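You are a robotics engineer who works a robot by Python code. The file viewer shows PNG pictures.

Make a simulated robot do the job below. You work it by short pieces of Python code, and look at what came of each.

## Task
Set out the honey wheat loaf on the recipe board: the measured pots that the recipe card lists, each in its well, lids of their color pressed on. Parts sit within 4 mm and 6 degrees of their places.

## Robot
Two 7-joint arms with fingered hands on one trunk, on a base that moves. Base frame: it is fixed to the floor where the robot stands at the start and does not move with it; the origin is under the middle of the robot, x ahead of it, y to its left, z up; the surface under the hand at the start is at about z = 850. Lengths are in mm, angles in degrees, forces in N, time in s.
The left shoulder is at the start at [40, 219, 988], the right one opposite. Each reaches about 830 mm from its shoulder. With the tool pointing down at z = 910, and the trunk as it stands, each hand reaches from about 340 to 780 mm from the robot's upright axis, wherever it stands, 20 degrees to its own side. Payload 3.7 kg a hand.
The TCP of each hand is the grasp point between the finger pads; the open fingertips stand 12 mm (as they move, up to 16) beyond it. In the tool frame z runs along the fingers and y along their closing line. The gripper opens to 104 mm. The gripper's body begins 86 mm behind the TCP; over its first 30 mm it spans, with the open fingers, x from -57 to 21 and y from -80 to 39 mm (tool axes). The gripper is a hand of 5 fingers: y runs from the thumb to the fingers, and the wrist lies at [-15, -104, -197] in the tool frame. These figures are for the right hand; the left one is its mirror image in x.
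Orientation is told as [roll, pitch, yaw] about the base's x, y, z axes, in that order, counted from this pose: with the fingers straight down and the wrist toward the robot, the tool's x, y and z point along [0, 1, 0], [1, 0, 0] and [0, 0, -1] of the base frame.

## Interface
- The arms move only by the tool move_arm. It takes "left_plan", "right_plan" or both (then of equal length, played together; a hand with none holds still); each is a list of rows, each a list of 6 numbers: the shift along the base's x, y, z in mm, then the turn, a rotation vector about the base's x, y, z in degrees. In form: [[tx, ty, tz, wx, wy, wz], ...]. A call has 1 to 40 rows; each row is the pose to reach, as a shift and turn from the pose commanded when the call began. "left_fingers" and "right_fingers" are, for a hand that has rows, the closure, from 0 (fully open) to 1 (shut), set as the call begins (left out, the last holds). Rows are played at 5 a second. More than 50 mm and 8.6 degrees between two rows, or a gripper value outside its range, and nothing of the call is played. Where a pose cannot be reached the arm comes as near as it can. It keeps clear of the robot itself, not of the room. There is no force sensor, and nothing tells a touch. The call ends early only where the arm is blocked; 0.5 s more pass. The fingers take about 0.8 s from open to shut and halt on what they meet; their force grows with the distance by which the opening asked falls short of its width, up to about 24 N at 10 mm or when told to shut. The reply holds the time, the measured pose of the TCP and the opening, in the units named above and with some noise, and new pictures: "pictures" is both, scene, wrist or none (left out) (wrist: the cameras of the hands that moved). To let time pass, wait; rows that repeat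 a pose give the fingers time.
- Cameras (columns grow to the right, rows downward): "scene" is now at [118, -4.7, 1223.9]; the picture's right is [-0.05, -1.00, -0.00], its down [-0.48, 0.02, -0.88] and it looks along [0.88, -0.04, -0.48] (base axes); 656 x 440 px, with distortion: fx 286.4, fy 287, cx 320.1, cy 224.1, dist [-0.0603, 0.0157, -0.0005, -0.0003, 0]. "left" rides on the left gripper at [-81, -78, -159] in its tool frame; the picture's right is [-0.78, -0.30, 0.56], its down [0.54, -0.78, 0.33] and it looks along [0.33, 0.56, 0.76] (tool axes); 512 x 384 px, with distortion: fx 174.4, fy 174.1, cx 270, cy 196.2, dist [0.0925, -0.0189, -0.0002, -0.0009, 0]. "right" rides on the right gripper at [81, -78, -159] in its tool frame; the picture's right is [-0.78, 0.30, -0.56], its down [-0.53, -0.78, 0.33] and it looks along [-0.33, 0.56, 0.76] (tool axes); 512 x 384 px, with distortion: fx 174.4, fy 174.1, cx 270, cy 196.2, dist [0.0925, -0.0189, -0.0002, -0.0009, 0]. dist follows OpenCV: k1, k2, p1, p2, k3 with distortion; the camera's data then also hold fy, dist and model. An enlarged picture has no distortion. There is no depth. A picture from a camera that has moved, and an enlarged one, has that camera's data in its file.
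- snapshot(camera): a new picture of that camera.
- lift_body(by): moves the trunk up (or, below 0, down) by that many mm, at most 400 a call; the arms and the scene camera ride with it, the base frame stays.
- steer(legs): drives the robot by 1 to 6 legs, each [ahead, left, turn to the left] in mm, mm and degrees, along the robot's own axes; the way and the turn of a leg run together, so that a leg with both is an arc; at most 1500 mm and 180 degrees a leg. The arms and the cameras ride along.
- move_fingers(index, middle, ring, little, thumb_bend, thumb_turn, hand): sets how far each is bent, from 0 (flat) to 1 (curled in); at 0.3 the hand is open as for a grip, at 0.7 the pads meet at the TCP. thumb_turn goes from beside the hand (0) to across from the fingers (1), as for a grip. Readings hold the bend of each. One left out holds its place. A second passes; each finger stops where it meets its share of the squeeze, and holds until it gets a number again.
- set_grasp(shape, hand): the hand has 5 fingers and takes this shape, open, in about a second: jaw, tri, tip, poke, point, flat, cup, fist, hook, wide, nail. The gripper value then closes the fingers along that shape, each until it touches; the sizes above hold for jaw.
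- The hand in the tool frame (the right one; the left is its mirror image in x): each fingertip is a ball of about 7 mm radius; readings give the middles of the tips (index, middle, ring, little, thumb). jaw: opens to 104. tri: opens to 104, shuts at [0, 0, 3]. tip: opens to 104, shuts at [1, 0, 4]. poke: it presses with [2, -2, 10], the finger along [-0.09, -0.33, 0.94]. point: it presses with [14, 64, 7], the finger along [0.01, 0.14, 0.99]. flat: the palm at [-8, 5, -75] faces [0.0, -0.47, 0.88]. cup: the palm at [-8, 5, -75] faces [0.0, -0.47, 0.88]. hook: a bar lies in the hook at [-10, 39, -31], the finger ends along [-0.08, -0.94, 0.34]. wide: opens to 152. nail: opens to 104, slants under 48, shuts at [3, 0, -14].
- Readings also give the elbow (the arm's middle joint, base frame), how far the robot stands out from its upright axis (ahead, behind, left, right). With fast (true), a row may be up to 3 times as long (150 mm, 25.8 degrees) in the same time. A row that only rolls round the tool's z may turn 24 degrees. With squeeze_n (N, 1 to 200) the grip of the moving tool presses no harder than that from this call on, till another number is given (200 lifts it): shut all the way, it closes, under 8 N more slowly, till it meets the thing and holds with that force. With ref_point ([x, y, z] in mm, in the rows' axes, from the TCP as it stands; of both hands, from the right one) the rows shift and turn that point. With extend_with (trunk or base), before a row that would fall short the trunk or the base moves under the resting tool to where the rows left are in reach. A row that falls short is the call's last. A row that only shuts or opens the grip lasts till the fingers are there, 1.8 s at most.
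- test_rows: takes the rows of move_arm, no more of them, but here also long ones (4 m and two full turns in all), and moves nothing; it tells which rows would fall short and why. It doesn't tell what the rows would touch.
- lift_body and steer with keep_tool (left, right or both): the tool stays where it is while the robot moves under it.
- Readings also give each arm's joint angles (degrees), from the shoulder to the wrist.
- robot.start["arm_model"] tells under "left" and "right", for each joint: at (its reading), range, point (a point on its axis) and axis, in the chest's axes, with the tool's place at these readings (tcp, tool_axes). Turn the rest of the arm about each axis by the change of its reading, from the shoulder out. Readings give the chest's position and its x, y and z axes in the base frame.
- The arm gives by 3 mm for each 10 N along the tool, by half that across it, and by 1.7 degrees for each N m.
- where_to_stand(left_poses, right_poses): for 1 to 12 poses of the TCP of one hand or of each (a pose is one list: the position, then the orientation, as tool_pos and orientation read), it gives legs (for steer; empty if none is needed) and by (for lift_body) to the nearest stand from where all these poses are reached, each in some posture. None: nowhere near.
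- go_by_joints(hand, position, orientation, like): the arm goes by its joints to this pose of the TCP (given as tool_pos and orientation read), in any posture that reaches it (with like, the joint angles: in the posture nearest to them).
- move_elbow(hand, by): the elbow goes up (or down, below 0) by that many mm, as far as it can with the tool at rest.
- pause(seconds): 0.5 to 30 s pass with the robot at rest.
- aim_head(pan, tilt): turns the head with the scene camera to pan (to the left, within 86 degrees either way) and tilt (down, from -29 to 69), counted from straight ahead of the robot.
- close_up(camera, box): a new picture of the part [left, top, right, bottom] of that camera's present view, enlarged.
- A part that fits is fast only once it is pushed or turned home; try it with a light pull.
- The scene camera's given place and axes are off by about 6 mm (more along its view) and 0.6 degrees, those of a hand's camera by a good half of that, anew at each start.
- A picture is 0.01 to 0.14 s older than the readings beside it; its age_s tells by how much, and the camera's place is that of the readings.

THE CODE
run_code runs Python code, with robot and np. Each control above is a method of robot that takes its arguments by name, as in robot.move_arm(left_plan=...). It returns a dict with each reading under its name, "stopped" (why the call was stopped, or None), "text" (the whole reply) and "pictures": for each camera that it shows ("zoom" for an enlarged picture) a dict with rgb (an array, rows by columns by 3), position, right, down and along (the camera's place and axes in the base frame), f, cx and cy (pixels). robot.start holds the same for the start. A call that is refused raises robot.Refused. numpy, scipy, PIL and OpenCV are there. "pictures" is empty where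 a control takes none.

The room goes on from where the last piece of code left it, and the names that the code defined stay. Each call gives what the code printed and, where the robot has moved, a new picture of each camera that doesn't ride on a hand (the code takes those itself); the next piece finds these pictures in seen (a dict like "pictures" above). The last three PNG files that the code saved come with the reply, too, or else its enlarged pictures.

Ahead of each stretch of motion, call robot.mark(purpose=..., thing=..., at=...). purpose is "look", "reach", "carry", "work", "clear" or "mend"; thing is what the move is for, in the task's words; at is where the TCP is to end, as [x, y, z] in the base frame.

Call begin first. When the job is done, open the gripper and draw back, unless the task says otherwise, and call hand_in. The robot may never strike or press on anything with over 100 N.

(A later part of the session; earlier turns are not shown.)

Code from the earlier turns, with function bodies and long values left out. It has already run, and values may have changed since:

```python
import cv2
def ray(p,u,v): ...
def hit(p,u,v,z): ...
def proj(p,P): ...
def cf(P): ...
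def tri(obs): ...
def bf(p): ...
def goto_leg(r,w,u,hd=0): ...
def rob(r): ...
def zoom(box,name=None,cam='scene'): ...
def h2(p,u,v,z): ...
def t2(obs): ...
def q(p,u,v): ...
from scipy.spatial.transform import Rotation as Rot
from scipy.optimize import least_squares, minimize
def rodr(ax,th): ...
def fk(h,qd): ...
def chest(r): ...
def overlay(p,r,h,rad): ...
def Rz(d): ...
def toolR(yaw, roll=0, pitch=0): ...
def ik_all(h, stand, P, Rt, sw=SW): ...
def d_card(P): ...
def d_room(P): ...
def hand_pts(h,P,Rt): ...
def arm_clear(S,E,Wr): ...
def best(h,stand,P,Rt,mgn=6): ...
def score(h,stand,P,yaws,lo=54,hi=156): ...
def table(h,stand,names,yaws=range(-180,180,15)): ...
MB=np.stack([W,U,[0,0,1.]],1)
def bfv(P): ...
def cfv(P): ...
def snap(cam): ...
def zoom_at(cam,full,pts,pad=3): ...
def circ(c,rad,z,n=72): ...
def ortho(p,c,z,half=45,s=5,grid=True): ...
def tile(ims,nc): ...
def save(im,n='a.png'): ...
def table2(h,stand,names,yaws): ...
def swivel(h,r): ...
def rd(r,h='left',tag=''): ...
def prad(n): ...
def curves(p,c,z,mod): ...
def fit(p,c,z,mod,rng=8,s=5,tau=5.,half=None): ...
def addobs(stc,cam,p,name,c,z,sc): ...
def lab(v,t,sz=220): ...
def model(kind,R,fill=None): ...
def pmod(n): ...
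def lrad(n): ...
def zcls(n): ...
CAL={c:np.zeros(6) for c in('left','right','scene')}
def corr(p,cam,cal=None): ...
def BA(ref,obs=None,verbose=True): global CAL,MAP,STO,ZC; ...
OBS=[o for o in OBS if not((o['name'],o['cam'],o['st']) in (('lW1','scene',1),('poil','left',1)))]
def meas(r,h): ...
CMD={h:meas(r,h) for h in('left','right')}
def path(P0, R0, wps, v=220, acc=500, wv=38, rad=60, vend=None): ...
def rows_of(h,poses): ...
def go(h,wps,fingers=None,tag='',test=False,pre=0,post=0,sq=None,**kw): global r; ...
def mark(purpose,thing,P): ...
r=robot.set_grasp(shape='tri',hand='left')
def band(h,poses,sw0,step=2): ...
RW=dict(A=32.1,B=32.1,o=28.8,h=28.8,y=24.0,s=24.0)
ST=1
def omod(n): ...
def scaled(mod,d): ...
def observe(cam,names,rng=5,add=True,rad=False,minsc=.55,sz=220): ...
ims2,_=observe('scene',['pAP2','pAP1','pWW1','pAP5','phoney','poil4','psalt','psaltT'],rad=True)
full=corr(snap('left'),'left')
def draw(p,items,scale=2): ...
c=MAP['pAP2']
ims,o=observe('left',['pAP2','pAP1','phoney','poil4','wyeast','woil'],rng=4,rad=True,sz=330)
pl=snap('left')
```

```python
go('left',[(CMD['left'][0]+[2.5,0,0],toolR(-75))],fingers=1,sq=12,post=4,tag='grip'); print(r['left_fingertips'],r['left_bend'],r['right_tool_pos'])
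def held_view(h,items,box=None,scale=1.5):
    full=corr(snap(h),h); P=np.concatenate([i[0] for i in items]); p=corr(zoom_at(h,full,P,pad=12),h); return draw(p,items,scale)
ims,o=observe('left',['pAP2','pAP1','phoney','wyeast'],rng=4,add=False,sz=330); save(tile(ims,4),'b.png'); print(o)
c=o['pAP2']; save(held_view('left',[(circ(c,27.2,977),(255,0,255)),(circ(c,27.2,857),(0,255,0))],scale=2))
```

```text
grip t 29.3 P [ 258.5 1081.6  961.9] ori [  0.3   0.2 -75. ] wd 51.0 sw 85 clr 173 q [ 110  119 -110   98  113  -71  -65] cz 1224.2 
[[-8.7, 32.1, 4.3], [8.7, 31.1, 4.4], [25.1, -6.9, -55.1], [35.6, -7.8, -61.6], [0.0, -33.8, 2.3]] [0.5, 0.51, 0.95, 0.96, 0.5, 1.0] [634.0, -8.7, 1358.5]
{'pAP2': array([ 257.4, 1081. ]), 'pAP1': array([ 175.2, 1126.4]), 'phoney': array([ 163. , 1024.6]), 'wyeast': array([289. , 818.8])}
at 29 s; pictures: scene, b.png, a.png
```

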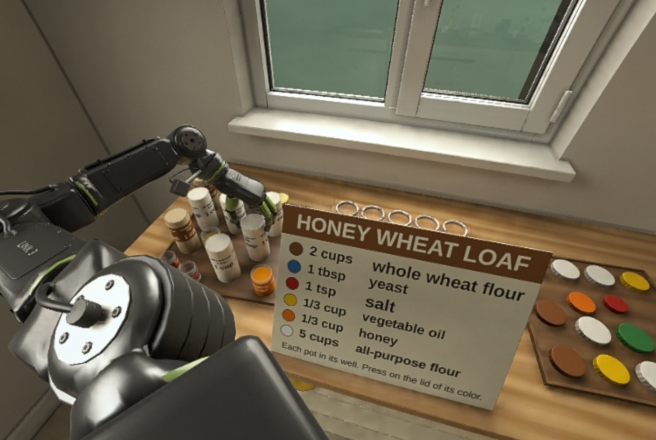

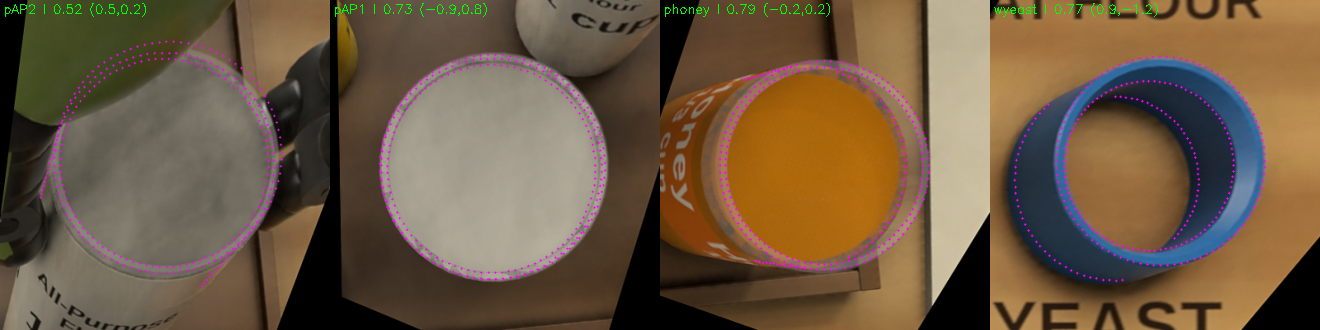

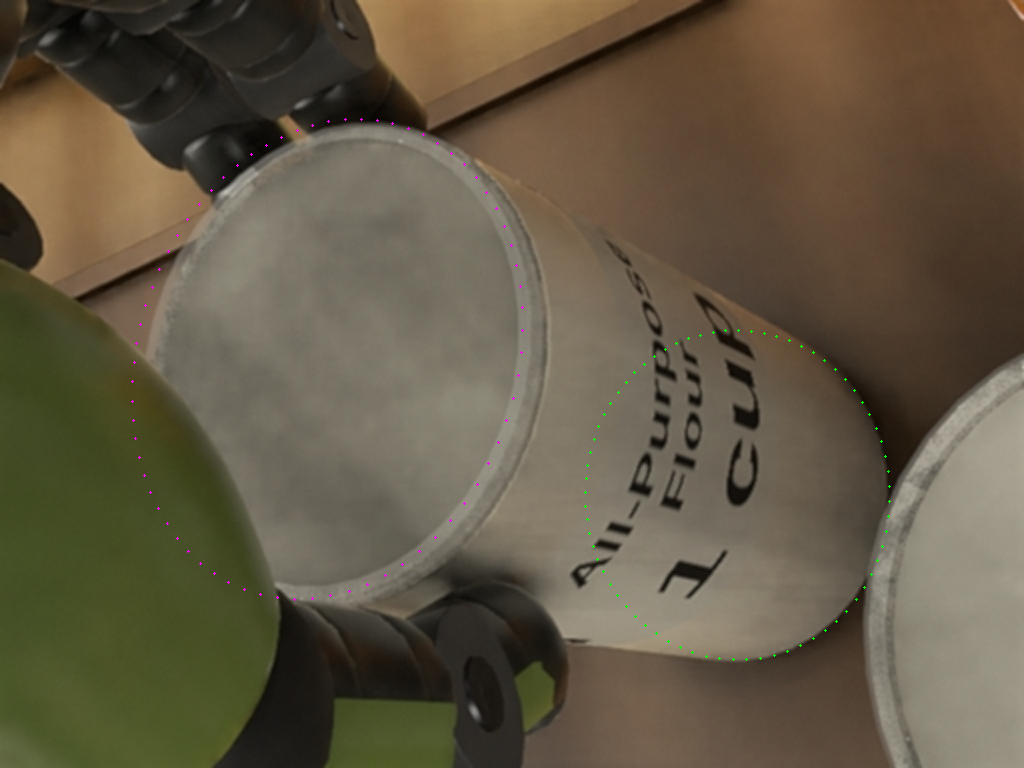

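```python
MAP0=dict(MAP); P0=CMD['left'][0]; wc=MAP['wA1']; GZ=961.5-857
wp=[([P0[0],P0[1],1105],toolR(-75),50),([wc[0],wc[1],1105],toolR(-50),70),([wc[0],wc[1],ZC['ring']+GZ+12],toolR(-50))]
print(band('left',path(*CMD['left'],wp),77))
mark('carry','all-purpose flour pot',[*wc,ZC['ring']+GZ-8])
go('left',wp,v=200,acc=400,vend=250,tag='over A1'); print(r['left_fingertips'])
pl=snap('left'); save(cv2.resize(pl['rgb'],None,fx=2,fy=2,interpolation=cv2.INTER_CUBIC),'a.png')
P,R=meas(r,'left'); zb_=P[2]-GZ
save(held_view('left',[(circ(P,27.2,zb_+118),(255,0,255)),(circ(P,27.2,zb_),(0,255,0)),(circ(wc,32.3,ZC['ring']),(255,0,0))],scale=2),'b.png')
```

```text
18 18 18 18 18 30 36 36
over A1 t 32.9 P [ 466.4  898.3 1003.1] ori [  0.    0.2 -50.1] wd 47.8 sw 94 clr 103 q [ 89  75 -95  72 105 -50 -23] cz 1230.3 
[[-9.0, 31.0, 4.1], [8.2, 31.1, 4.7], [24.8, -4.7, -65.7], [36.7, -6.8, -69.8], [-0.6, -31.7, 2.9]]
at 33 s; pictures: scene, a.png, b.png
```

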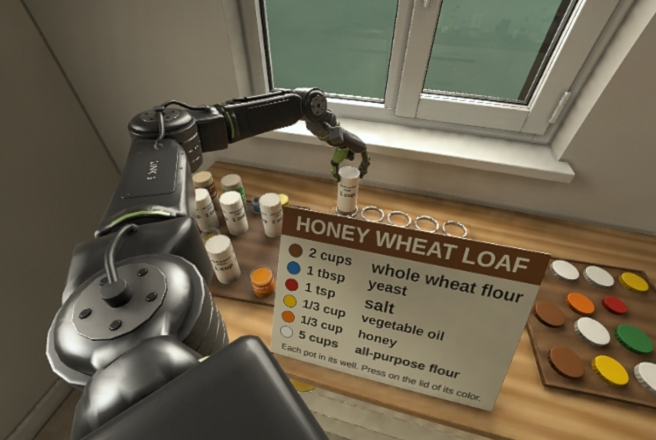

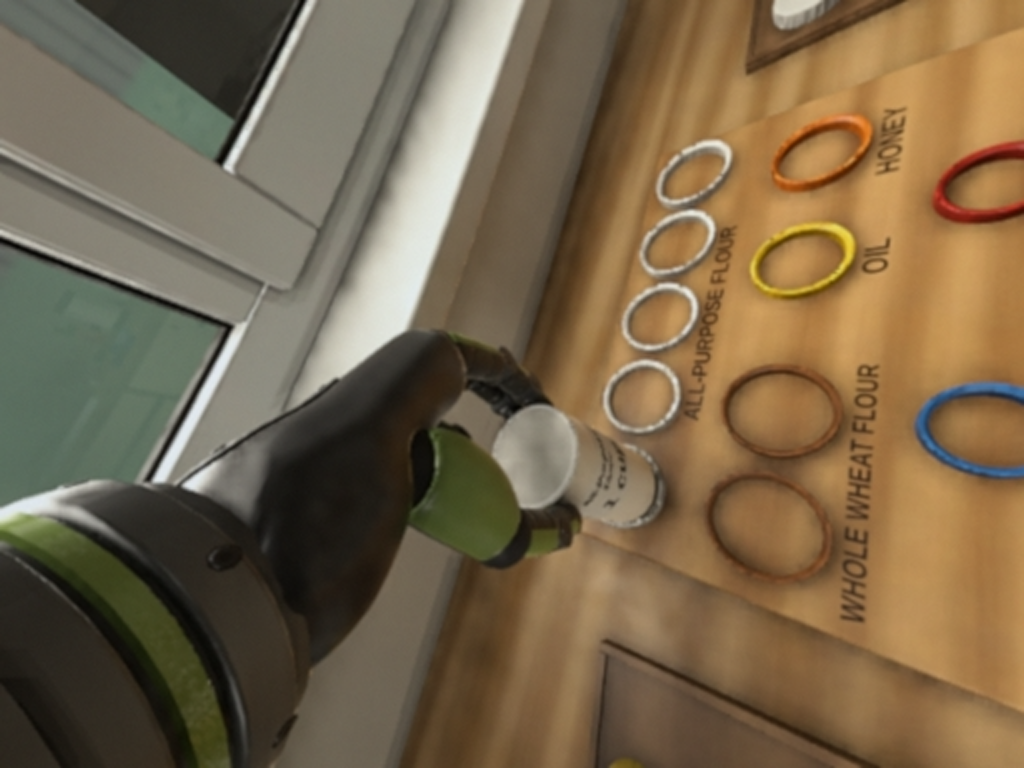

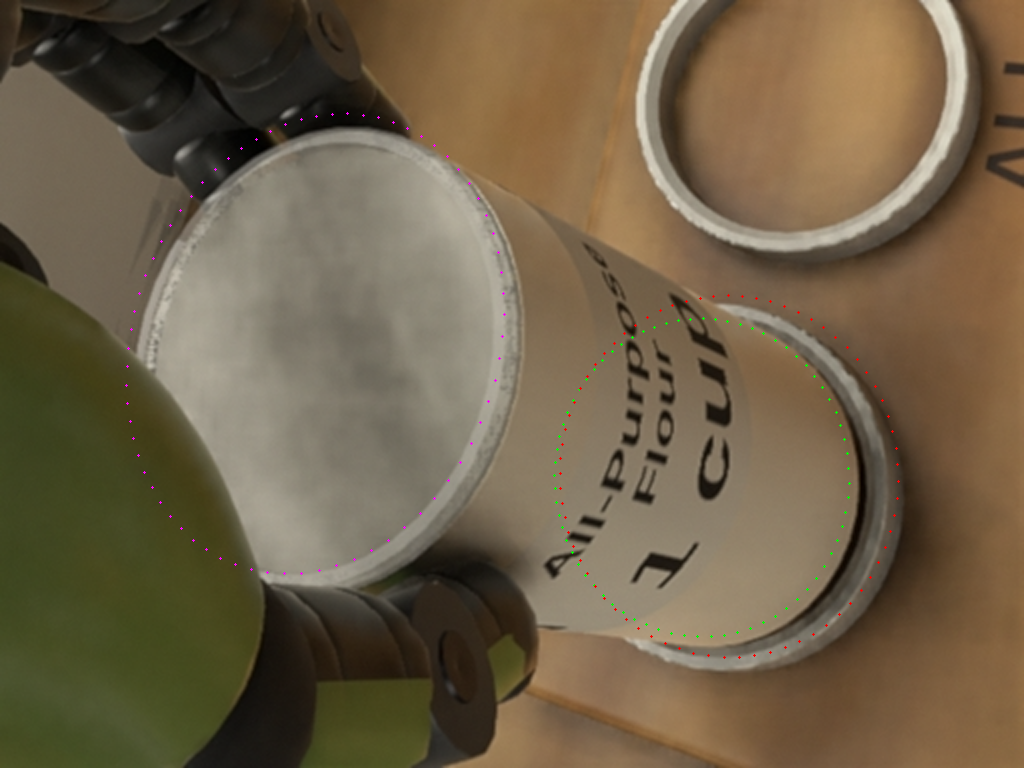

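```python
import inspect
RW=dict(A=32.3,B=32.3,o=28.9,h=28.9,y=24.0,s=24.0)
def BA(ref=1,obs=None,verbose=True):
    global MAP,ZC,CAL,STO
    obs=obs or OBS; names=sorted({o['name'] for o in obs}); cls=sorted({zcls(n) for n in names}); sts=sorted({o['st'] for o in obs}-{ref}); cams=['left','right','scene']
    key=[(o['cam'],)+tuple(np.round(o['p']['position'],2))+tuple(o['p']['along']) for o in obs]; views=sorted(set(key)); vi=np.array([views.index(k) for k in key])
    ni=np.array([names.index(o['name']) for o in obs]); zi=np.array([cls.index(zcls(o['name'])) for o in obs]); ci=np.array([cams.index(o['cam']) for o in obs]); si=np.array([sts.index(o['st']) if o['st']!=ref else len(sts) for o in obs])
    Cp=np.array([cfv(o['p']['position']) for o in obs]); Rm=np.array([MB.T@np.stack([corr(o['p'],o['cam'],np.zeros(6))[k] for k in('right','down','along')],1) for o in obs])
    dc=np.array([[(o['uv'][0]-o['p']['cx'])/o['p']['f'],(o['uv'][1]-o['p']['cy'])/o['p']['f'],1] for o in obs]); dc/=np.linalg.norm(dc,axis=1)[:,None]
    z0=dict(ring=884,lid=870,flour=973,mid=920,small=906,qA=993,qo=940,qs=926); x0=[]
    for n in names:
        o=[o for o in obs if o['name']==n][-1]; x0+=list(cfv(hit(o['p'],*o['uv'],z0[zcls(n)]))[:2])
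    nN,nC,nS,nV=len(names),len(cls),len(sts),len(views); x0=np.r_[x0,[z0[c] for c in cls],np.zeros(18+3*nS+6*nV)]
    def un(x): 
        k=np.cumsum([2*nN,nC,18,3*nS]); A=np.split(x,k); return A[0].reshape(-1,2),A[1],A[2].reshape(3,6),np.r_[A[3].reshape(-1,3),np.zeros((1,3))],A[4].reshape(-1,6)
    def res(x,raw=False):
        XY,ZZ,cal,so,vw=un(x); cv=cal[ci]+vw[vi]; P=np.c_[XY[ni],ZZ[zi]]; s_=so[si]; th=np.radians(s_[:,2])
        P=P+np.c_[s_[:,0]-th*(P[:,1]-800),s_[:,1]+th*(P[:,0]-300),np.zeros(len(P))]
        C=Cp+np.einsum('nij,nj->ni',Rm,cv[:,:3]); d=np.einsum('nij,nj->ni',Rm,Rot.from_rotvec(np.radians(cv[:,3:])).apply(dc))
        e=(C+d*((P[:,2]-C[:,2])/d[:,2])[:,None]-P)[:,:2]
        if raw: return e
        sg=.2+np.linalg.norm(P-C,axis=1)*.0004; e=e/sg[:,None]; e=np.sign(e)*np.sqrt(2*(np.sqrt(1+e**2)-1))
        return np.r_[e.ravel(),(cal/np.array([[2.5]*3+[.3]*3]*2+[[4,4,6]+[.5]*3])).ravel(),(so[:-1]/[3,3,.2]).ravel(),(vw/([.8]*3+[.1]*3)).ravel(),(ZZ-x0[2*nN:2*nN+nC])/15]
    S=least_squares(res,x0,method='trf',max_nfev=25); XY,ZZ,cal,so,vw=un(S.x); cov=np.linalg.inv(S.jac.T@S.jac); sd=un(np.sqrt(np.diag(cov)))
    MAP.update(zip(names,XY)); ZC.update(zip(cls,ZZ)); CAL=dict(zip(cams,cal)); STO=dict(zip(sts,so)); e=res(S.x,True)
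    if verbose:
        with np.printoptions(precision=2):
            print('z',{k:(round(float(v),1),round(float(s_),1)) for (k,v),s_ in zip(ZC.items(),sd[1])}); 
            for i,c in enumerate(cams): print(c,cal[i],sd[2][i])
            print('stance',STO,'rms',np.sqrt((e**2).mean()).round(2),'sd xy',sd[0].mean(0),'view rms',np.sqrt((vw**2).mean(0))); print('bad',[(o['name'],o['cam'],o['st'],ee) for o,ee in zip(obs,e) if np.hypot(*ee)>1.5])
ims,o=observe('left',['wA2','wA3','wA4','wA5','wB1','wB2','woil','whoney'],rad=True)
BA(); print({k:v.round(1).tolist() for k,v in MAP.items() if k[0]=='w'})
def held_fit(h,R,H,zb,flour,rng=4,c0=None):
    P,_=meas(r,h); c0=P[:2] if c0 is None else c0; full=corr(snap(h),h); p=corr(zoom_at(h,full,np.r_[circ(P,R+14,zb),circ(P,R+6,zb+H)]),h)
    cb,Sb,vb=fit(p,c0,zb,[(R,0,'near',1),(R,min(45,H*.6),'side',1.5)],rng=rng,half=int(R+25))
    ct,St,vt=fit(p,P[:2],zb+H,[(R,0,'all',1.5),(R-1.3,0,'all',.7),(R,-25,'side',1)],rng=rng)
    return cb,ct,[lab(vb,'foot %.2f'%Sb,440),lab(vt,'top %.2f'%St,440)],p
ims,o=observe('left',['wA1','wA2','wB1','wB2'],add=False,rng=4,sz=440)
P,R=meas(r,'left'); cb,ct,iv,p=held_fit('left',27.2,117,P[2]-GZ,True)
print('TCP',P,'foot',cb,'top',ct,'rings',{k:(v,v-MAP[k]) for k,v in o.items()}); save(tile(iv+ims,3))
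```

```text
z {'flour': (974.9, 1.8), 'lid': (872.1, 2.1), 'mid': (920.8, 1.8), 'ring': (884.9, 1.8), 'small': (907.0, 1.9)}
left [ 0.63 -0.51 -2.45  0.22 -0.38 -0.07] [1.22 1.18 1.43 0.08 0.09 0.1 ]
right [ 1.75 -1.66  5.39  0.08 -0.1   0.1 ] [1.58 1.5  1.51 0.14 0.12 0.12]
scene [ 7.69 -2.02  4.04 -0.02 -0.11  0.05] [1.37 1.63 1.64 0.1  0.11 0.11]
stance {0: array([-0.29,  0.14,  0.01])} rms 0.24 sd xy [1.42 1.28] view rms [0.4  0.34 0.46 0.05 0.04 0.04]
bad []
{'wA1': [469.1, 897.9], 'wA2': [469.3, 822.0], 'wA3': [469.6, 745.8], 'wA4': [470.0, 669.7], 'wA5': [470.4, 593.4], 'wB1': [375.0, 897.6], 'wB2': [375.2, 821.6], 'whoney': [376.1, 610.2], 'woil': [375.7, 705.5], 'wsalt': [289.8, 669.3], 'wyeast': [289.2, 821.6]}
TCP [ 466.4  898.3 1003.1] foot [463.5 899.4] top [465.2 900.5] rings {'wA1': (array([469.5, 899.1]), array([0.4, 1.2])), 'wA2': (array([470.4, 822.4]), array([1.1, 0.4])), 'wB1': (array([375.8, 898.4]), array([0.9, 0.8])), 'wB2': (array([375.9, 821.7]), array([0.7, 0.1]))}
at 33 s; pictures: a.png
```

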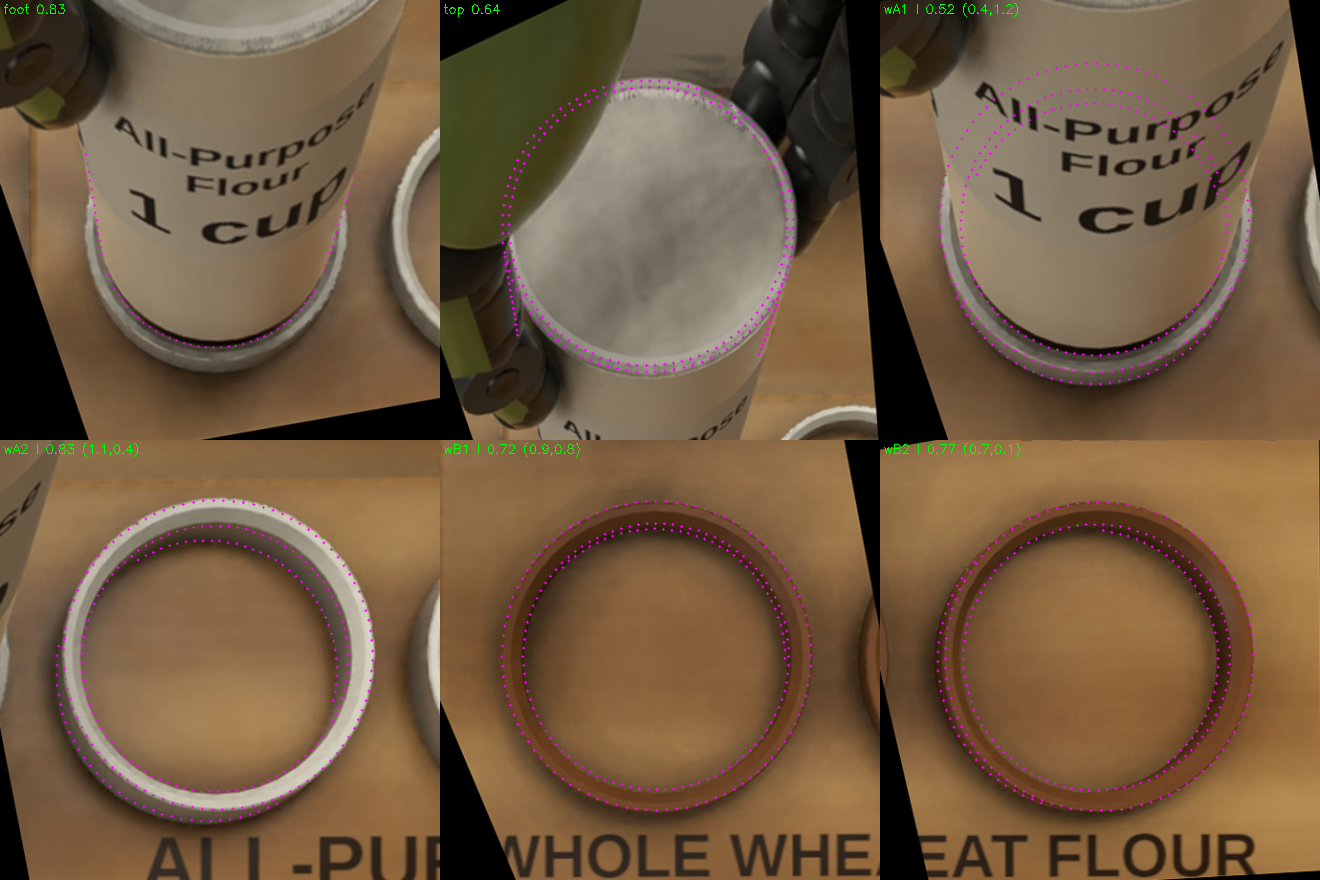

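```python
go('left',[(CMD['left'][0]+[4.8,-0.8,-10.5],toolR(-50))],v=60,acc=200,tag='near'); print(CMD['left'][0],r['left_fingertips'])
ims,o=observe('left',['wA1','wA2','wB1'],add=False,rng=4,sz=440)
P,R=meas(r,'left'); cb,ct,iv,p=held_fit('left',27.2,117,P[2]-GZ,True)
print('TCP',P,'foot',cb,'top',ct,'rings',{k:(v,v-MAP[k]) for k,v in o.items()}); save(tile(iv+ims[:1],3)); save(cv2.resize(p['rgb'],None,fx=2,fy=2,interpolation=cv2.INTER_CUBIC),'b.png')
```

```text
near t 33.6 P [471.6 895.7 990. ] ori [  0.    0.2 -50.1] wd 47.8 sw 95 clr 99 q [ 88  74 -95  70 106 -49 -25] cz 1230.7 
[472.8 895.3 990.5] [[-9.0, 31.0, 4.1], [8.2, 31.1, 4.7], [24.8, -4.7, -65.7], [36.7, -6.8, -69.8], [-0.6, -31.7, 2.9]]
TCP [471.6 895.7 990. ] foot [469.6 895.6] top [471.8 895.9] rings {'wA1': (array([467. , 896.8]), array([-2.1, -1.1])), 'wA2': (array([467.6, 821.2]), array([-1.7, -0.8])), 'wB1': (array([373.7, 896.2]), array([-1.2, -1.4]))}
at 34 s; pictures: scene, a.png, b.png
```

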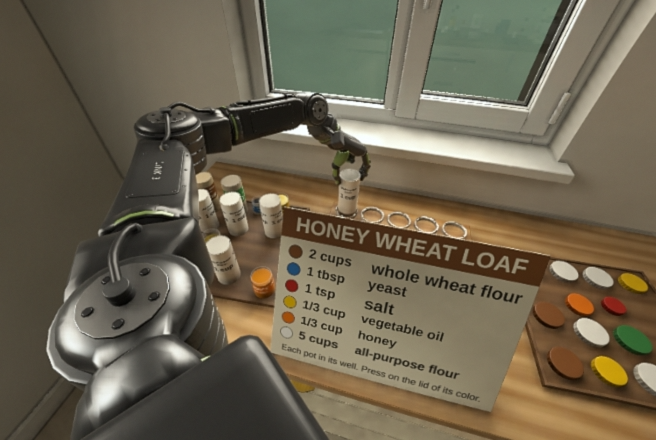

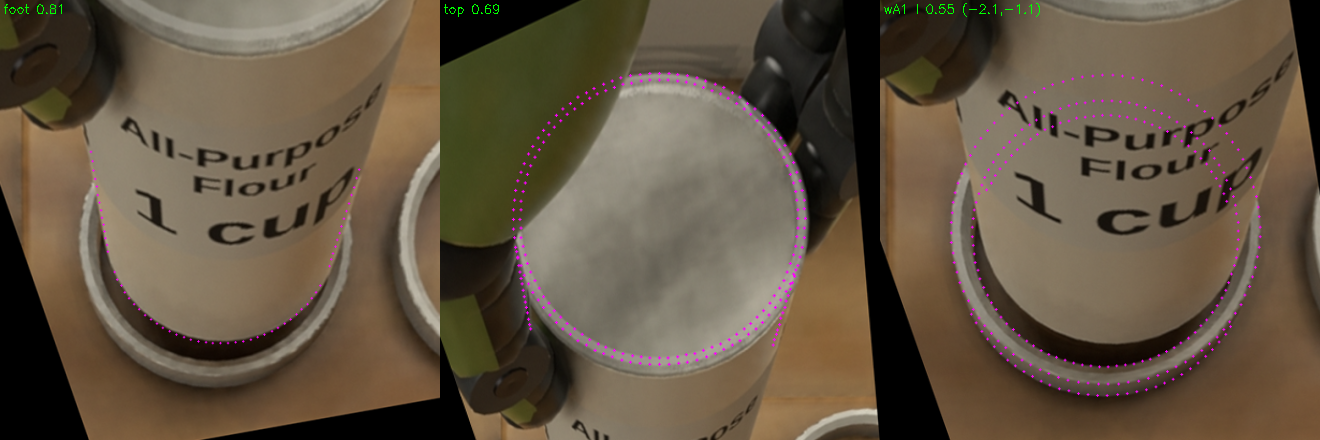

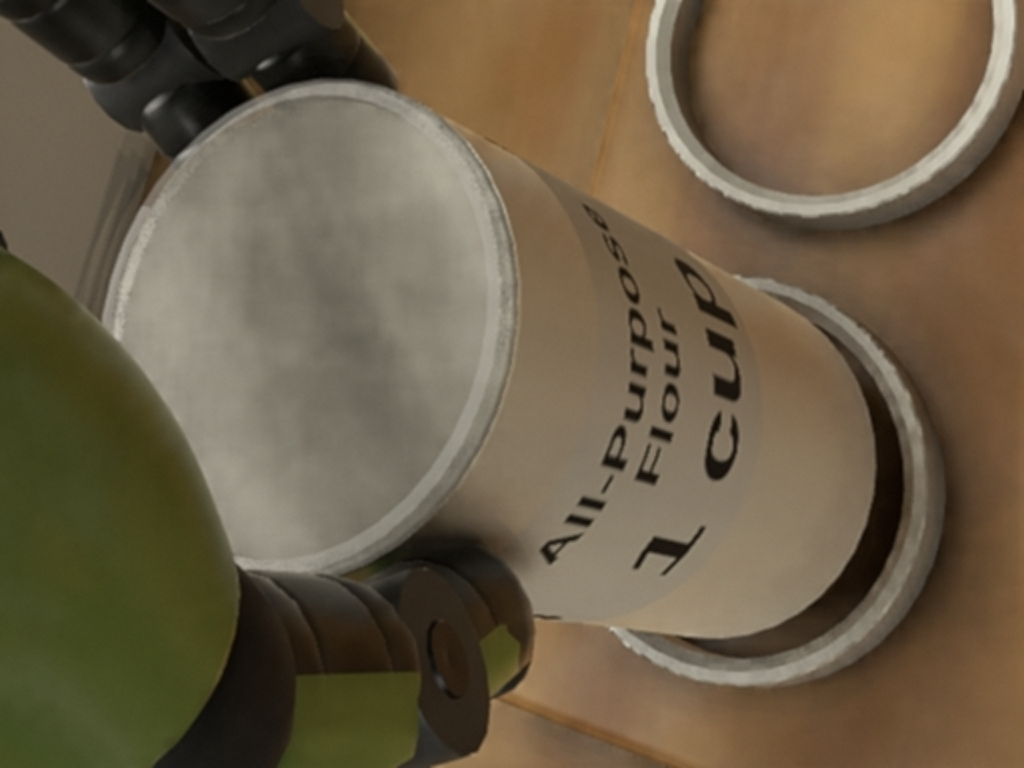

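```python
P0=CMD['left'][0]
go('left',[(P0+[-1.9,0.8,-0.5],toolR(-50),1),(P0+[-1.9,0.8,-10],toolR(-50))],v=25,acc=100,post=1,tag='in'); print(CMD['left'][0],r['left_fingertips'])
def viewfix(cam,names,rng=4,sz=220,show=True):
    # pose of this view against the map: 6 small corrections with priors
    n0=len(OBS); ims,o=observe(cam,names,rng=rng,sz=sz); ob=OBS[n0:]
    P=np.array([[*MAP[x['name']],ZC[zcls(x['name'])]] for x in ob])
    def res(d):
        e=[(cfv(hit(corr(x['p'],cam,CAL[cam]+d),*x['uv'],Pk[2]))-Pk)[:2]/.3 for x,Pk in zip(ob,P)]; e=np.concatenate(e)
        return np.r_[np.sign(e)*np.sqrt(2*(np.sqrt(1+e**2)-1)),d/([1.3]*3+[.12]*3)]
    S=least_squares(res,np.zeros(6)); d=S.x
    p0=corr(ob[0]['p'],cam); p1=corr(ob[0]['p'],cam,CAL[cam]+d); A0=np.stack([p0[k] for k in('right','down','along')],1); A1=np.stack([p1[k] for k in('right','down','along')],1)
    fix=lambda X: cfv((bfv(X)-p0['position'])@A0@A1.T+p1['position'])
    if show: print('  viewfix n=%d rms %.2f'%(len(ob),np.sqrt((S.fun[:-6]**2).mean())*.3),'TCP true',fix(meas(r,cam)[0]),'cmd',CMD[cam][0])
    return fix,ims
fix,ims=viewfix('left',['wA2','wA3','wA4','wB1','wB2','woil','whoney'])
P,R=meas(r,'left'); cb,ct,iv,p=held_fit('left',27.2,117,P[2]-GZ,True)
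print('foot',fix([*cb,P[2]-GZ]),'top',fix([*ct,P[2]-GZ+117]),MAP['wA1']); save(tile(iv,3)); save(cv2.resize(p['rgb'],None,fx=2,fy=2,interpolation=cv2.INTER_CUBIC),'b.png')
```

```text
in t 34.9 P [470.3 896.5 980.2] ori [  0.    0.2 -50.1] wd 48.3 sw 96 clr 95 q [ 86  74 -95  70 107 -47 -25] cz 1230.7 
[470.9 896.1 980.5] [[-9.0, 31.0, 4.1], [8.1, 30.7, 4.1], [24.6, -3.8, -66.3], [36.7, -6.8, -69.8], [-0.6, -31.7, 2.9]]
  viewfix n=7 rms 0.11 TCP true [470.6 897.4 981. ] cmd [470.9 896.1 980.5]
foot [468.2 897.9 876.5] top [472.3 898.  993.5] [469.1 897.9]
at 35 s; pictures: scene, a.png, b.png
```

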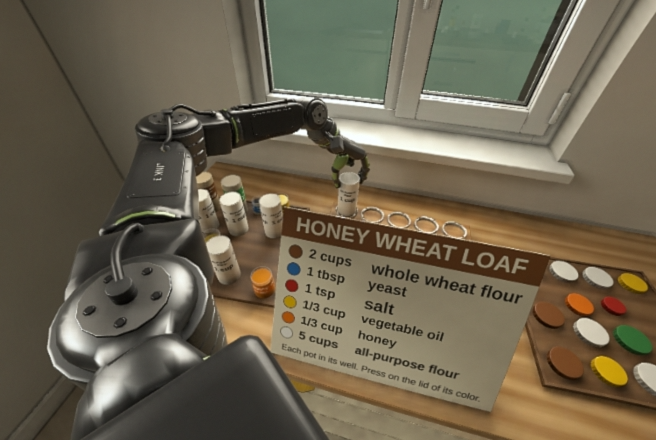

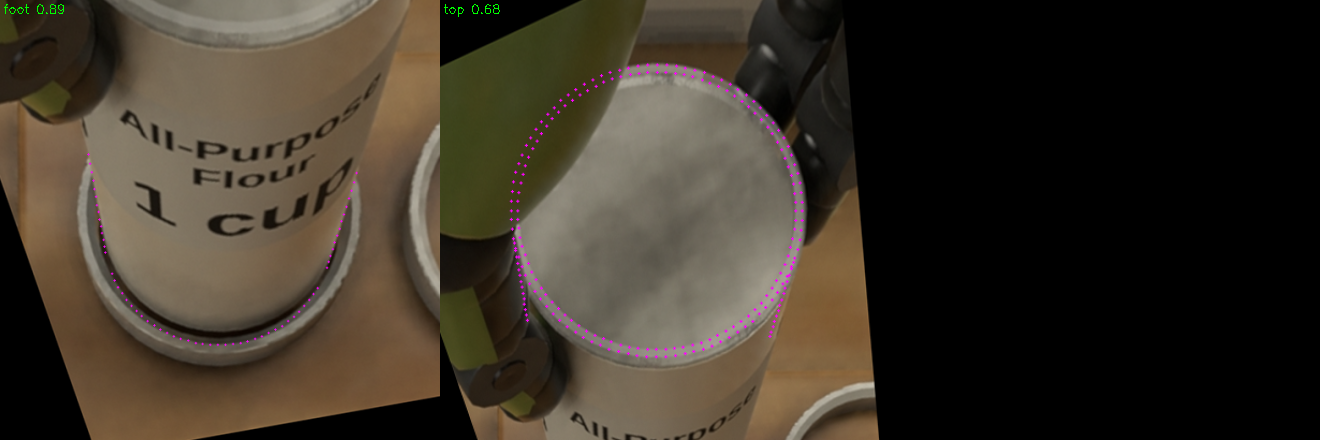

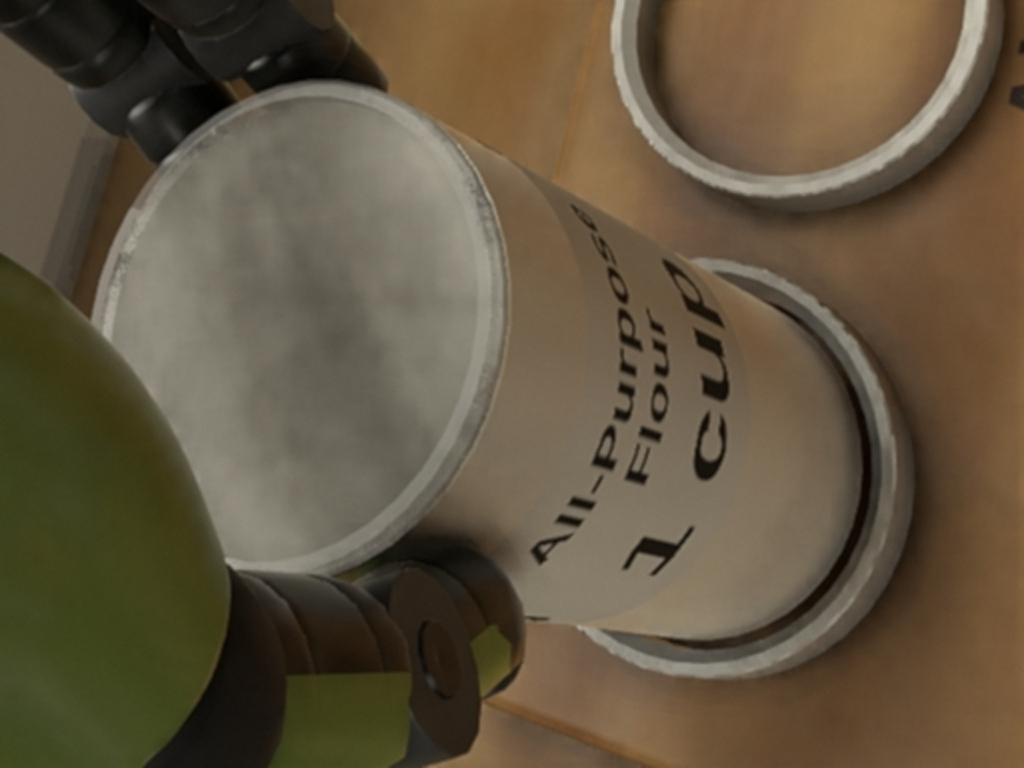

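```python
full=corr(snap('scene'),'scene'); ims=[]
for n in ('pAP1','phoney'):
    c=MAP[n];R=omod(n)[0][0]+(.5 if n=='pAP1' else 0); zt=ZC[zcls(n)]
    p=corr(zoom_at('scene',full,np.r_[circ(c,32,zt),circ(c,32,855)]),'scene')
    ims.append(draw(p,[(circ(c,R,zt,36),(255,0,255)),(circ(c,R,861,36),(255,0,0)),(circ(c,R,855,36),(0,255,0))],1)[:,100:560])
c=MAP['wA1']; p=corr(zoom_at('scene',full,np.r_[circ(c,35,1000),circ(c,35,875)]),'scene')
ims.append(draw(p,[(circ(c,27.2,994,36),(255,0,255)),(circ(c,32.3,ZC['ring'],36),(255,0,0))],1)[:,100:560])
save(cv2.resize(tile(ims,3),None,fx=1.2,fy=1.2,interpolation=cv2.INTER_CUBIC))
p=corr(zoom_at('scene',full,np.r_[circ(c,35,900),circ(c,35,875)]),'scene'); save(draw(p,[(circ(c,27.2,877,36),(0,255,0)),(circ(c,32.3,ZC['ring'],36),(255,0,0))],1.5),'b.png')
```

```text
at 35 s; pictures: a.png, b.png
```

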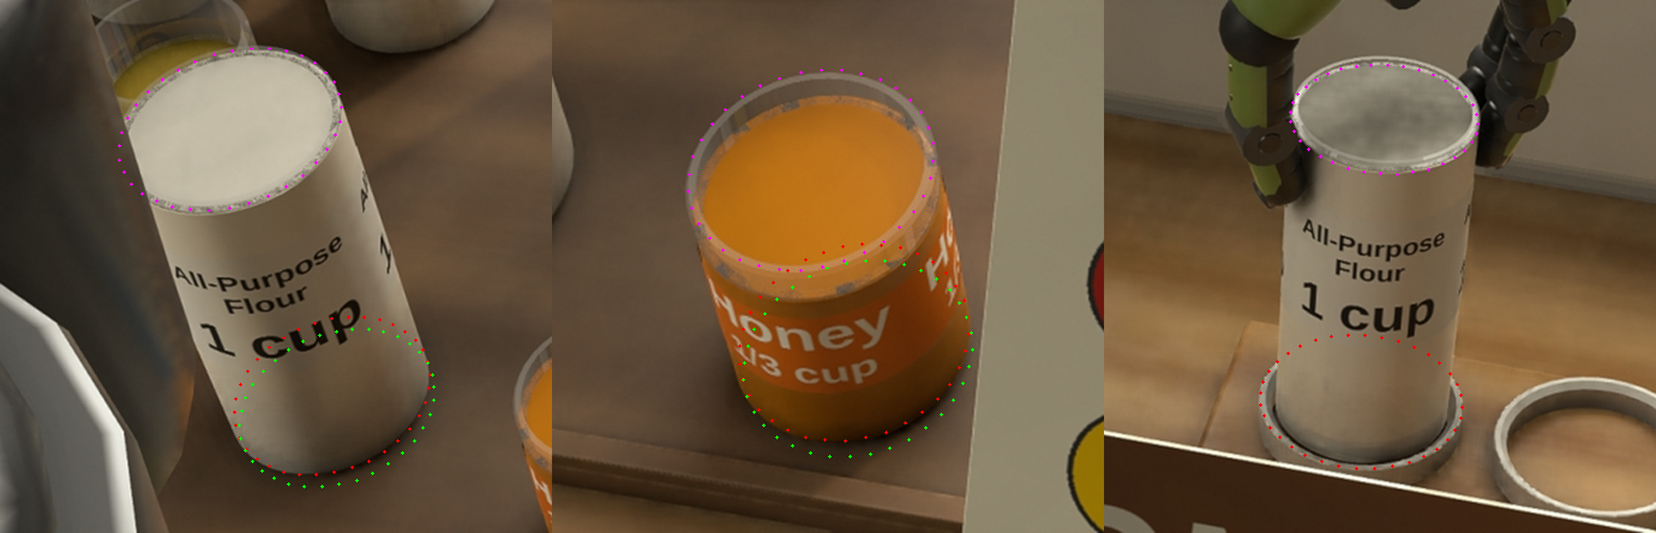

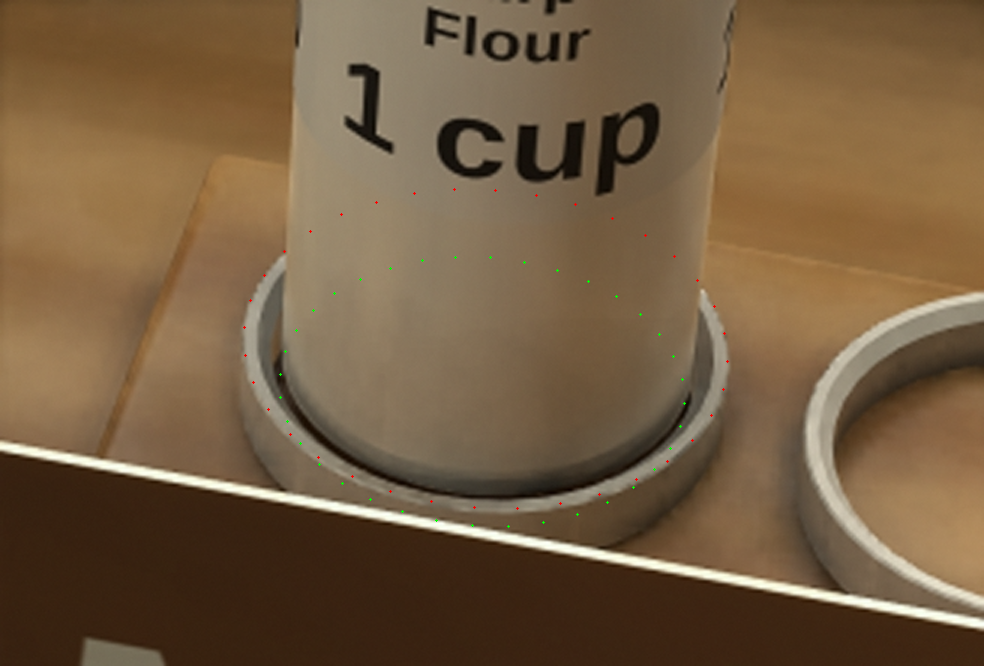

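```python
P0=CMD['left'][0]
go('left',[(P0+[-0.7,0,-4.5],toolR(-50))],v=25,acc=100,tag='seat'); print(CMD['left'][0],r['left_fingertips'])
p=corr(zoom_at('scene',corr(snap('scene'),'scene'),np.r_[circ(MAP['wA1'],35,900),circ(MAP['wA1'],35,875)]),'scene'); save(draw(p,[(circ(MAP['wA1'],27.2,877,36),(0,255,0))],1),'b.png')
fix,ims=viewfix('left',['wA2','wA3','wA4','wB1','wB2','woil','whoney'])
P,R=meas(r,'left'); cb,ct,iv,p=held_fit('left',27.2,117,P[2]-101,True); save(p['rgb'],'a.png')
```

```text
seat t 35.4 P [469.2 897.7 978.6] ori [  0.1   0.2 -50.1] wd 48.3 sw 97 clr 94 q [ 86  74 -95  70 107 -47 -25] cz 1230.7 
[470.2 896.1 976. ] [[-9.0, 31.0, 4.1], [8.1, 30.7, 4.1], [24.6, -3.8, -66.3], [36.7, -6.8, -69.8], [-0.6, -31.7, 2.9]]
  viewfix n=7 rms 0.18 TCP true [468.2 898.2 979.2] cmd [470.2 896.1 976. ]
at 35 s; pictures: scene, b.png, a.png
```

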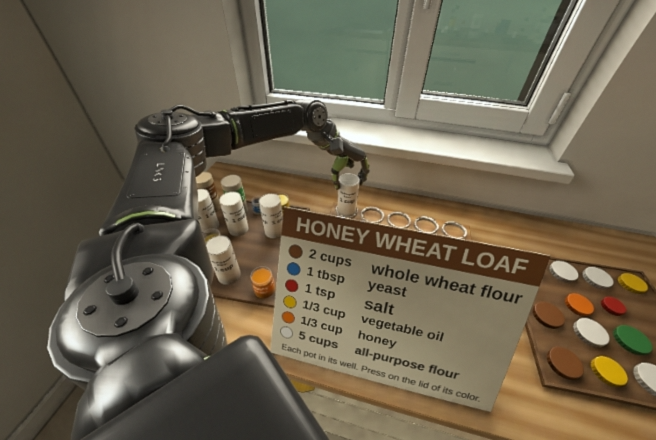

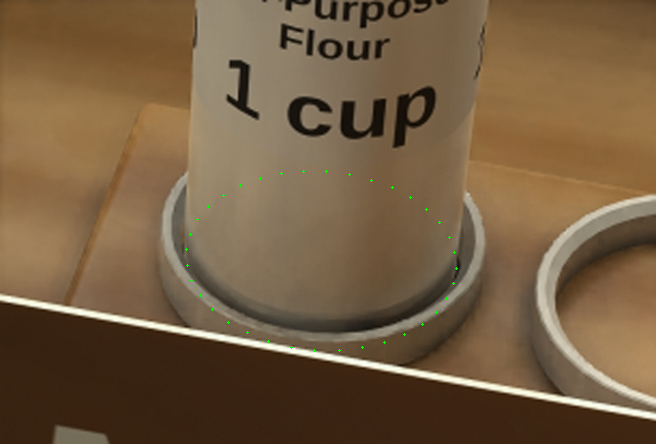

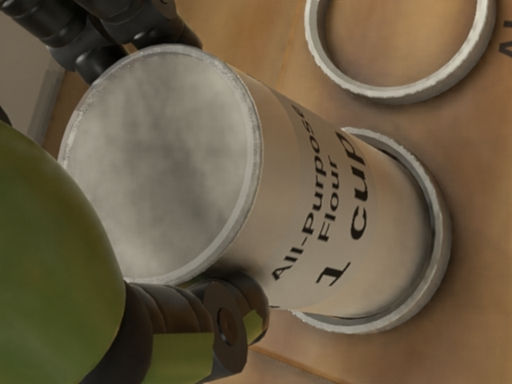

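```python
def release(h,fing,up,then=[],tag='',**kw):
    P0,R0=CMD[h]; return go(h,[(P0+[0,0,up],R0,up*.45)]+then,fingers=fing,pre=1,tag=tag,**kw)
c=MAP['pAP3']; print(c)
mark('clear','all-purpose flour pot',CMD['left'][0]+[0,0,70])
release('left',0.22,3,tag='open',v=30)
mark('reach','all-purpose flour pot',[*c,961])
P0,R0=CMD['left']
go('left',[(P0+[0,0,75],R0,35),([c[0],c[1],1045],toolR(-55),45),([c[0],c[1],961],toolR(-55))],v=200,acc=450,vend=200,post=2,tag='at AP3')
fix,ims=viewfix('left',['pAP1','phoney','poil4','pAP4','wB1','wB2','wyeast','woil','wsalt'])
P,R=meas(r,'left'); i2,o=observe('left',['pAP3'],add=False); print(P,o)
save(tile(ims+i2,5))
```

```text
[ 347.7 1077. ]
open t 37.1 P [469.5 897.1 979.7] ori [  0.1   0.2 -50.1] wd 81.6 sw 96 clr 95 q [ 86  74 -95  70 107 -47 -25] cz 1230.7 
at AP3 t 40.0 P [ 345.9 1078.1  960.4] ori [  0.    0.  -54.8] wd 81.6 sw 98 clr 175 q [  92  107 -103   88  118  -51  -51] cz 1225.0 
pAP1 out of view
phoney out of view
poil4 out of view
  viewfix n=5 rms 0.15 TCP true [ 346.  1078.5  960.4] cmd [ 347.7 1077.   961. ]
[ 345.9 1078.1  960.4] {'pAP3': array([ 348.4, 1076.4])}
at 40 s; pictures: scene, a.png
```

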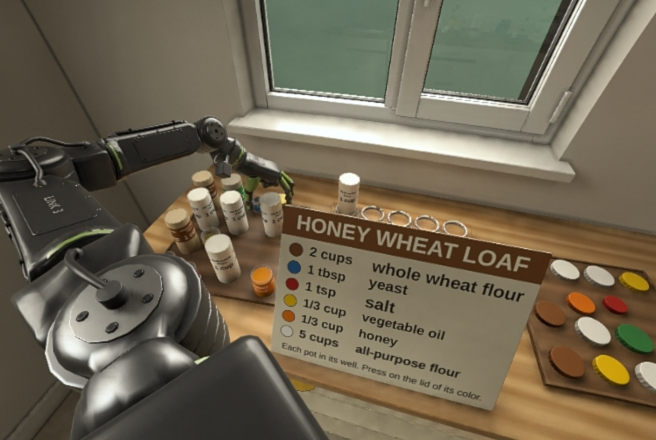

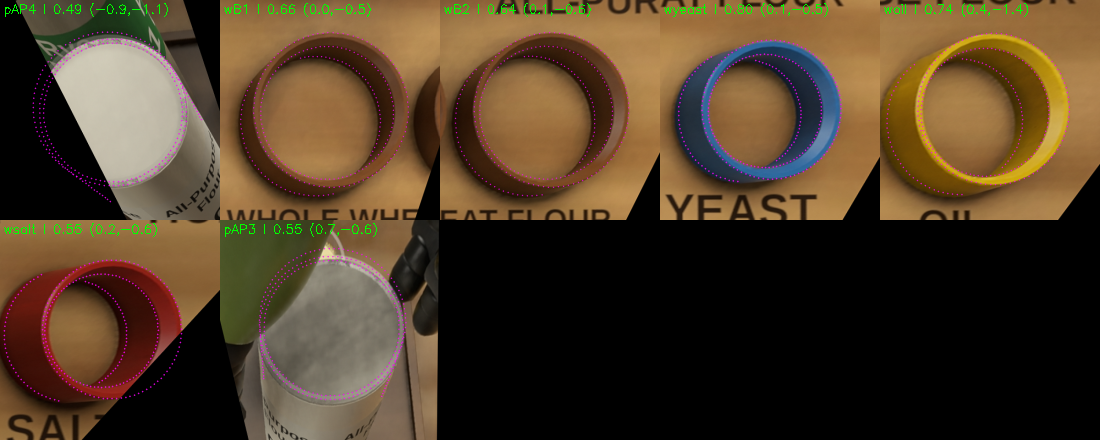

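```python
CMD['left']=(CMD['left'][0]+[-1.2,1.2,.3],CMD['left'][1])
TRAY=860.5; FLOOR=876.8
def grip(h,xy,sq=12,tag='grip',dz=0):
    P0,R0=CMD[h]; go(h,[([xy[0],xy[1],P0[2]+dz],R0)],fingers=1,sq=sq,post=3,tag=tag); print('  tips',r[h+'_fingertips'])
def over_well(wn,R,H,refs):
    global DXY,FIX
    fix,ims=viewfix('left',['w'+n for n in refs]); FIX=fix
    P,_=meas(r,'left'); cb,ct,iv,p=held_fit('left',R,H,P[2]-GZ,True)
    foot=fix([*cb,P[2]-GZ]); top=fix([*ct,P[2]-GZ+H]); T=fix(P); DXY=MAP['w'+wn]-foot[:2]
    print('  foot',foot,'foot-tcp',foot-T,'top-tcp',top-T,'well',MAP['w'+wn],'need',DXY)
    save(tile(iv+[cv2.resize(p['rgb'],(587,440))[:,70:510]],3),'a.png')
grip('left',[348.0,1076.8]); GZ=CMD['left'][0][2]-TRAY+.3
P0,R0=CMD['left']; wc=MAP['wA2']
wp=[([P0[0],P0[1],1118],R0,60),([wc[0],wc[1],1118],toolR(-35),35),([wc[0],wc[1],ZC['ring']+GZ+22],toolR(-35))]
print(band('left',path(*CMD['left'],wp),77))
mark('carry','all-purpose flour pot',[*wc,FLOOR+GZ])
go('left',wp,v=200,acc=400,vend=250,post=1,tag='over A2')
over_well('A2',27,117,['A3','A4','A5','B1','B2','oil','honey'])
```

```text
grip t 41.3 P [ 349.4 1076.9  961.4] ori [  0.1  -0.2 -54.8] wd 52.5 sw 98 clr 175 q [  92  106 -103   88  118  -51  -50] cz 1225.0 
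  tips [[-8.6, 32.5, 3.0], [7.8, 32.2, 5.1], [24.6, -7.8, -55.8], [37.8, -7.5, -62.2], [-0.5, -33.9, 2.0]]
18 18 18 18 30 48 54 60
over A2 t 44.9 P [ 468.9  821.7 1009.3] ori [  0.3   0.2 -34.9] wd 45.6 sw 87 clr 68 q [ 80  67 -80  78  77 -54  14] cz 1230.8 
  viewfix n=7 rms 0.16 TCP true [ 471.   822.6 1011.2] cmd [ 469.3  822.  1008. ]
  foot [466.9 824.1 910.1] foot-tcp [  -4.1    1.5 -101.1] top-tcp [-4.4  0.5 15.9] well [469.3 822. ] need [ 2.5 -2.1]
at 45 s; pictures: scene, a.png
```

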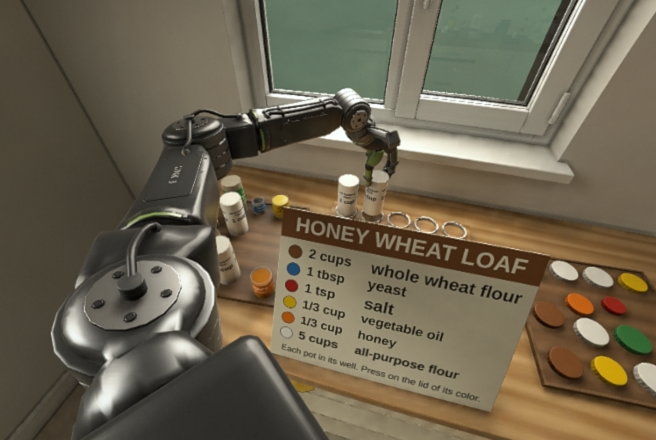

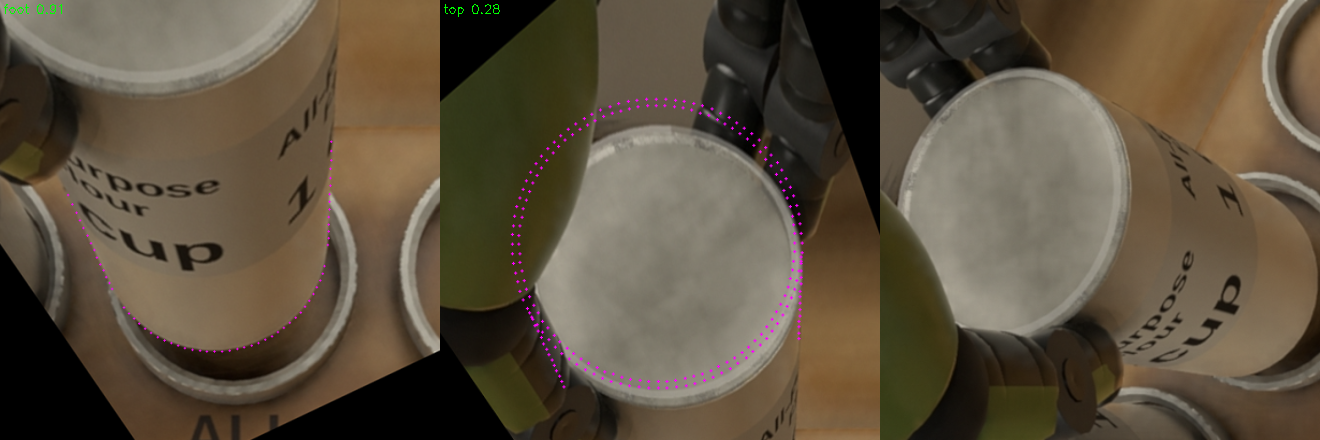

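```python
print(r['left_fingertips'],r['left_bend'])
P,R=meas(r,'left'); full=corr(snap('scene'),'scene'); ps=corr(zoom_at('scene',full,np.r_[circ(P,45,P[2]+50),circ(P,35,875)]),'scene')
full=corr(snap('left'),'left'); ph=corr(zoom_at('left',full,np.r_[circ(P,45,P[2]+10),circ(P,35,900)]),'left')
mod=[(27,0,'all',1.5),(25.7,0,'all',.7),(27,-25,'side',1)]
for z in (P[2]+16,P[2]+12,P[2]+8,P[2]+4):
    a1=fit(ph,P[:2],z,mod,rng=10);a2=fit(ps,P[:2],z,mod,rng=10); print(z,FIX([*a1[0],z]),round(a1[1],2),a2[0],round(a2[1],2))
save(cv2.resize(ps['rgb'],None,fx=2,fy=2,interpolation=cv2.INTER_CUBIC),'a.png');save(cv2.resize(ph['rgb'],None,fx=2,fy=2,interpolation=cv2.INTER_CUBIC),'b.png')
```

```text
[[-8.7, 30.5, 4.4], [7.9, 30.0, 3.7], [24.9, -5.1, -65.8], [37.3, -4.8, -70.2], [-0.5, -32.2, 3.6]] [0.52, 0.52, 1.0, 1.0, 0.51, 1.0]
1025.3 [ 461.9  822.7 1027.2] 0.52 [458.9 823.2] 0.46
1021.3 [ 465.4  822.7 1023.2] 0.67 [465.2 823.5] 0.48
1017.3 [ 469.2  823.1 1019.2] 0.69 [471.4 823.5] 0.51
1013.3 [ 471.4  823.7 1015.2] 0.68 [477.1 822.9] 0.51
at 45 s; pictures: a.png, b.png
```

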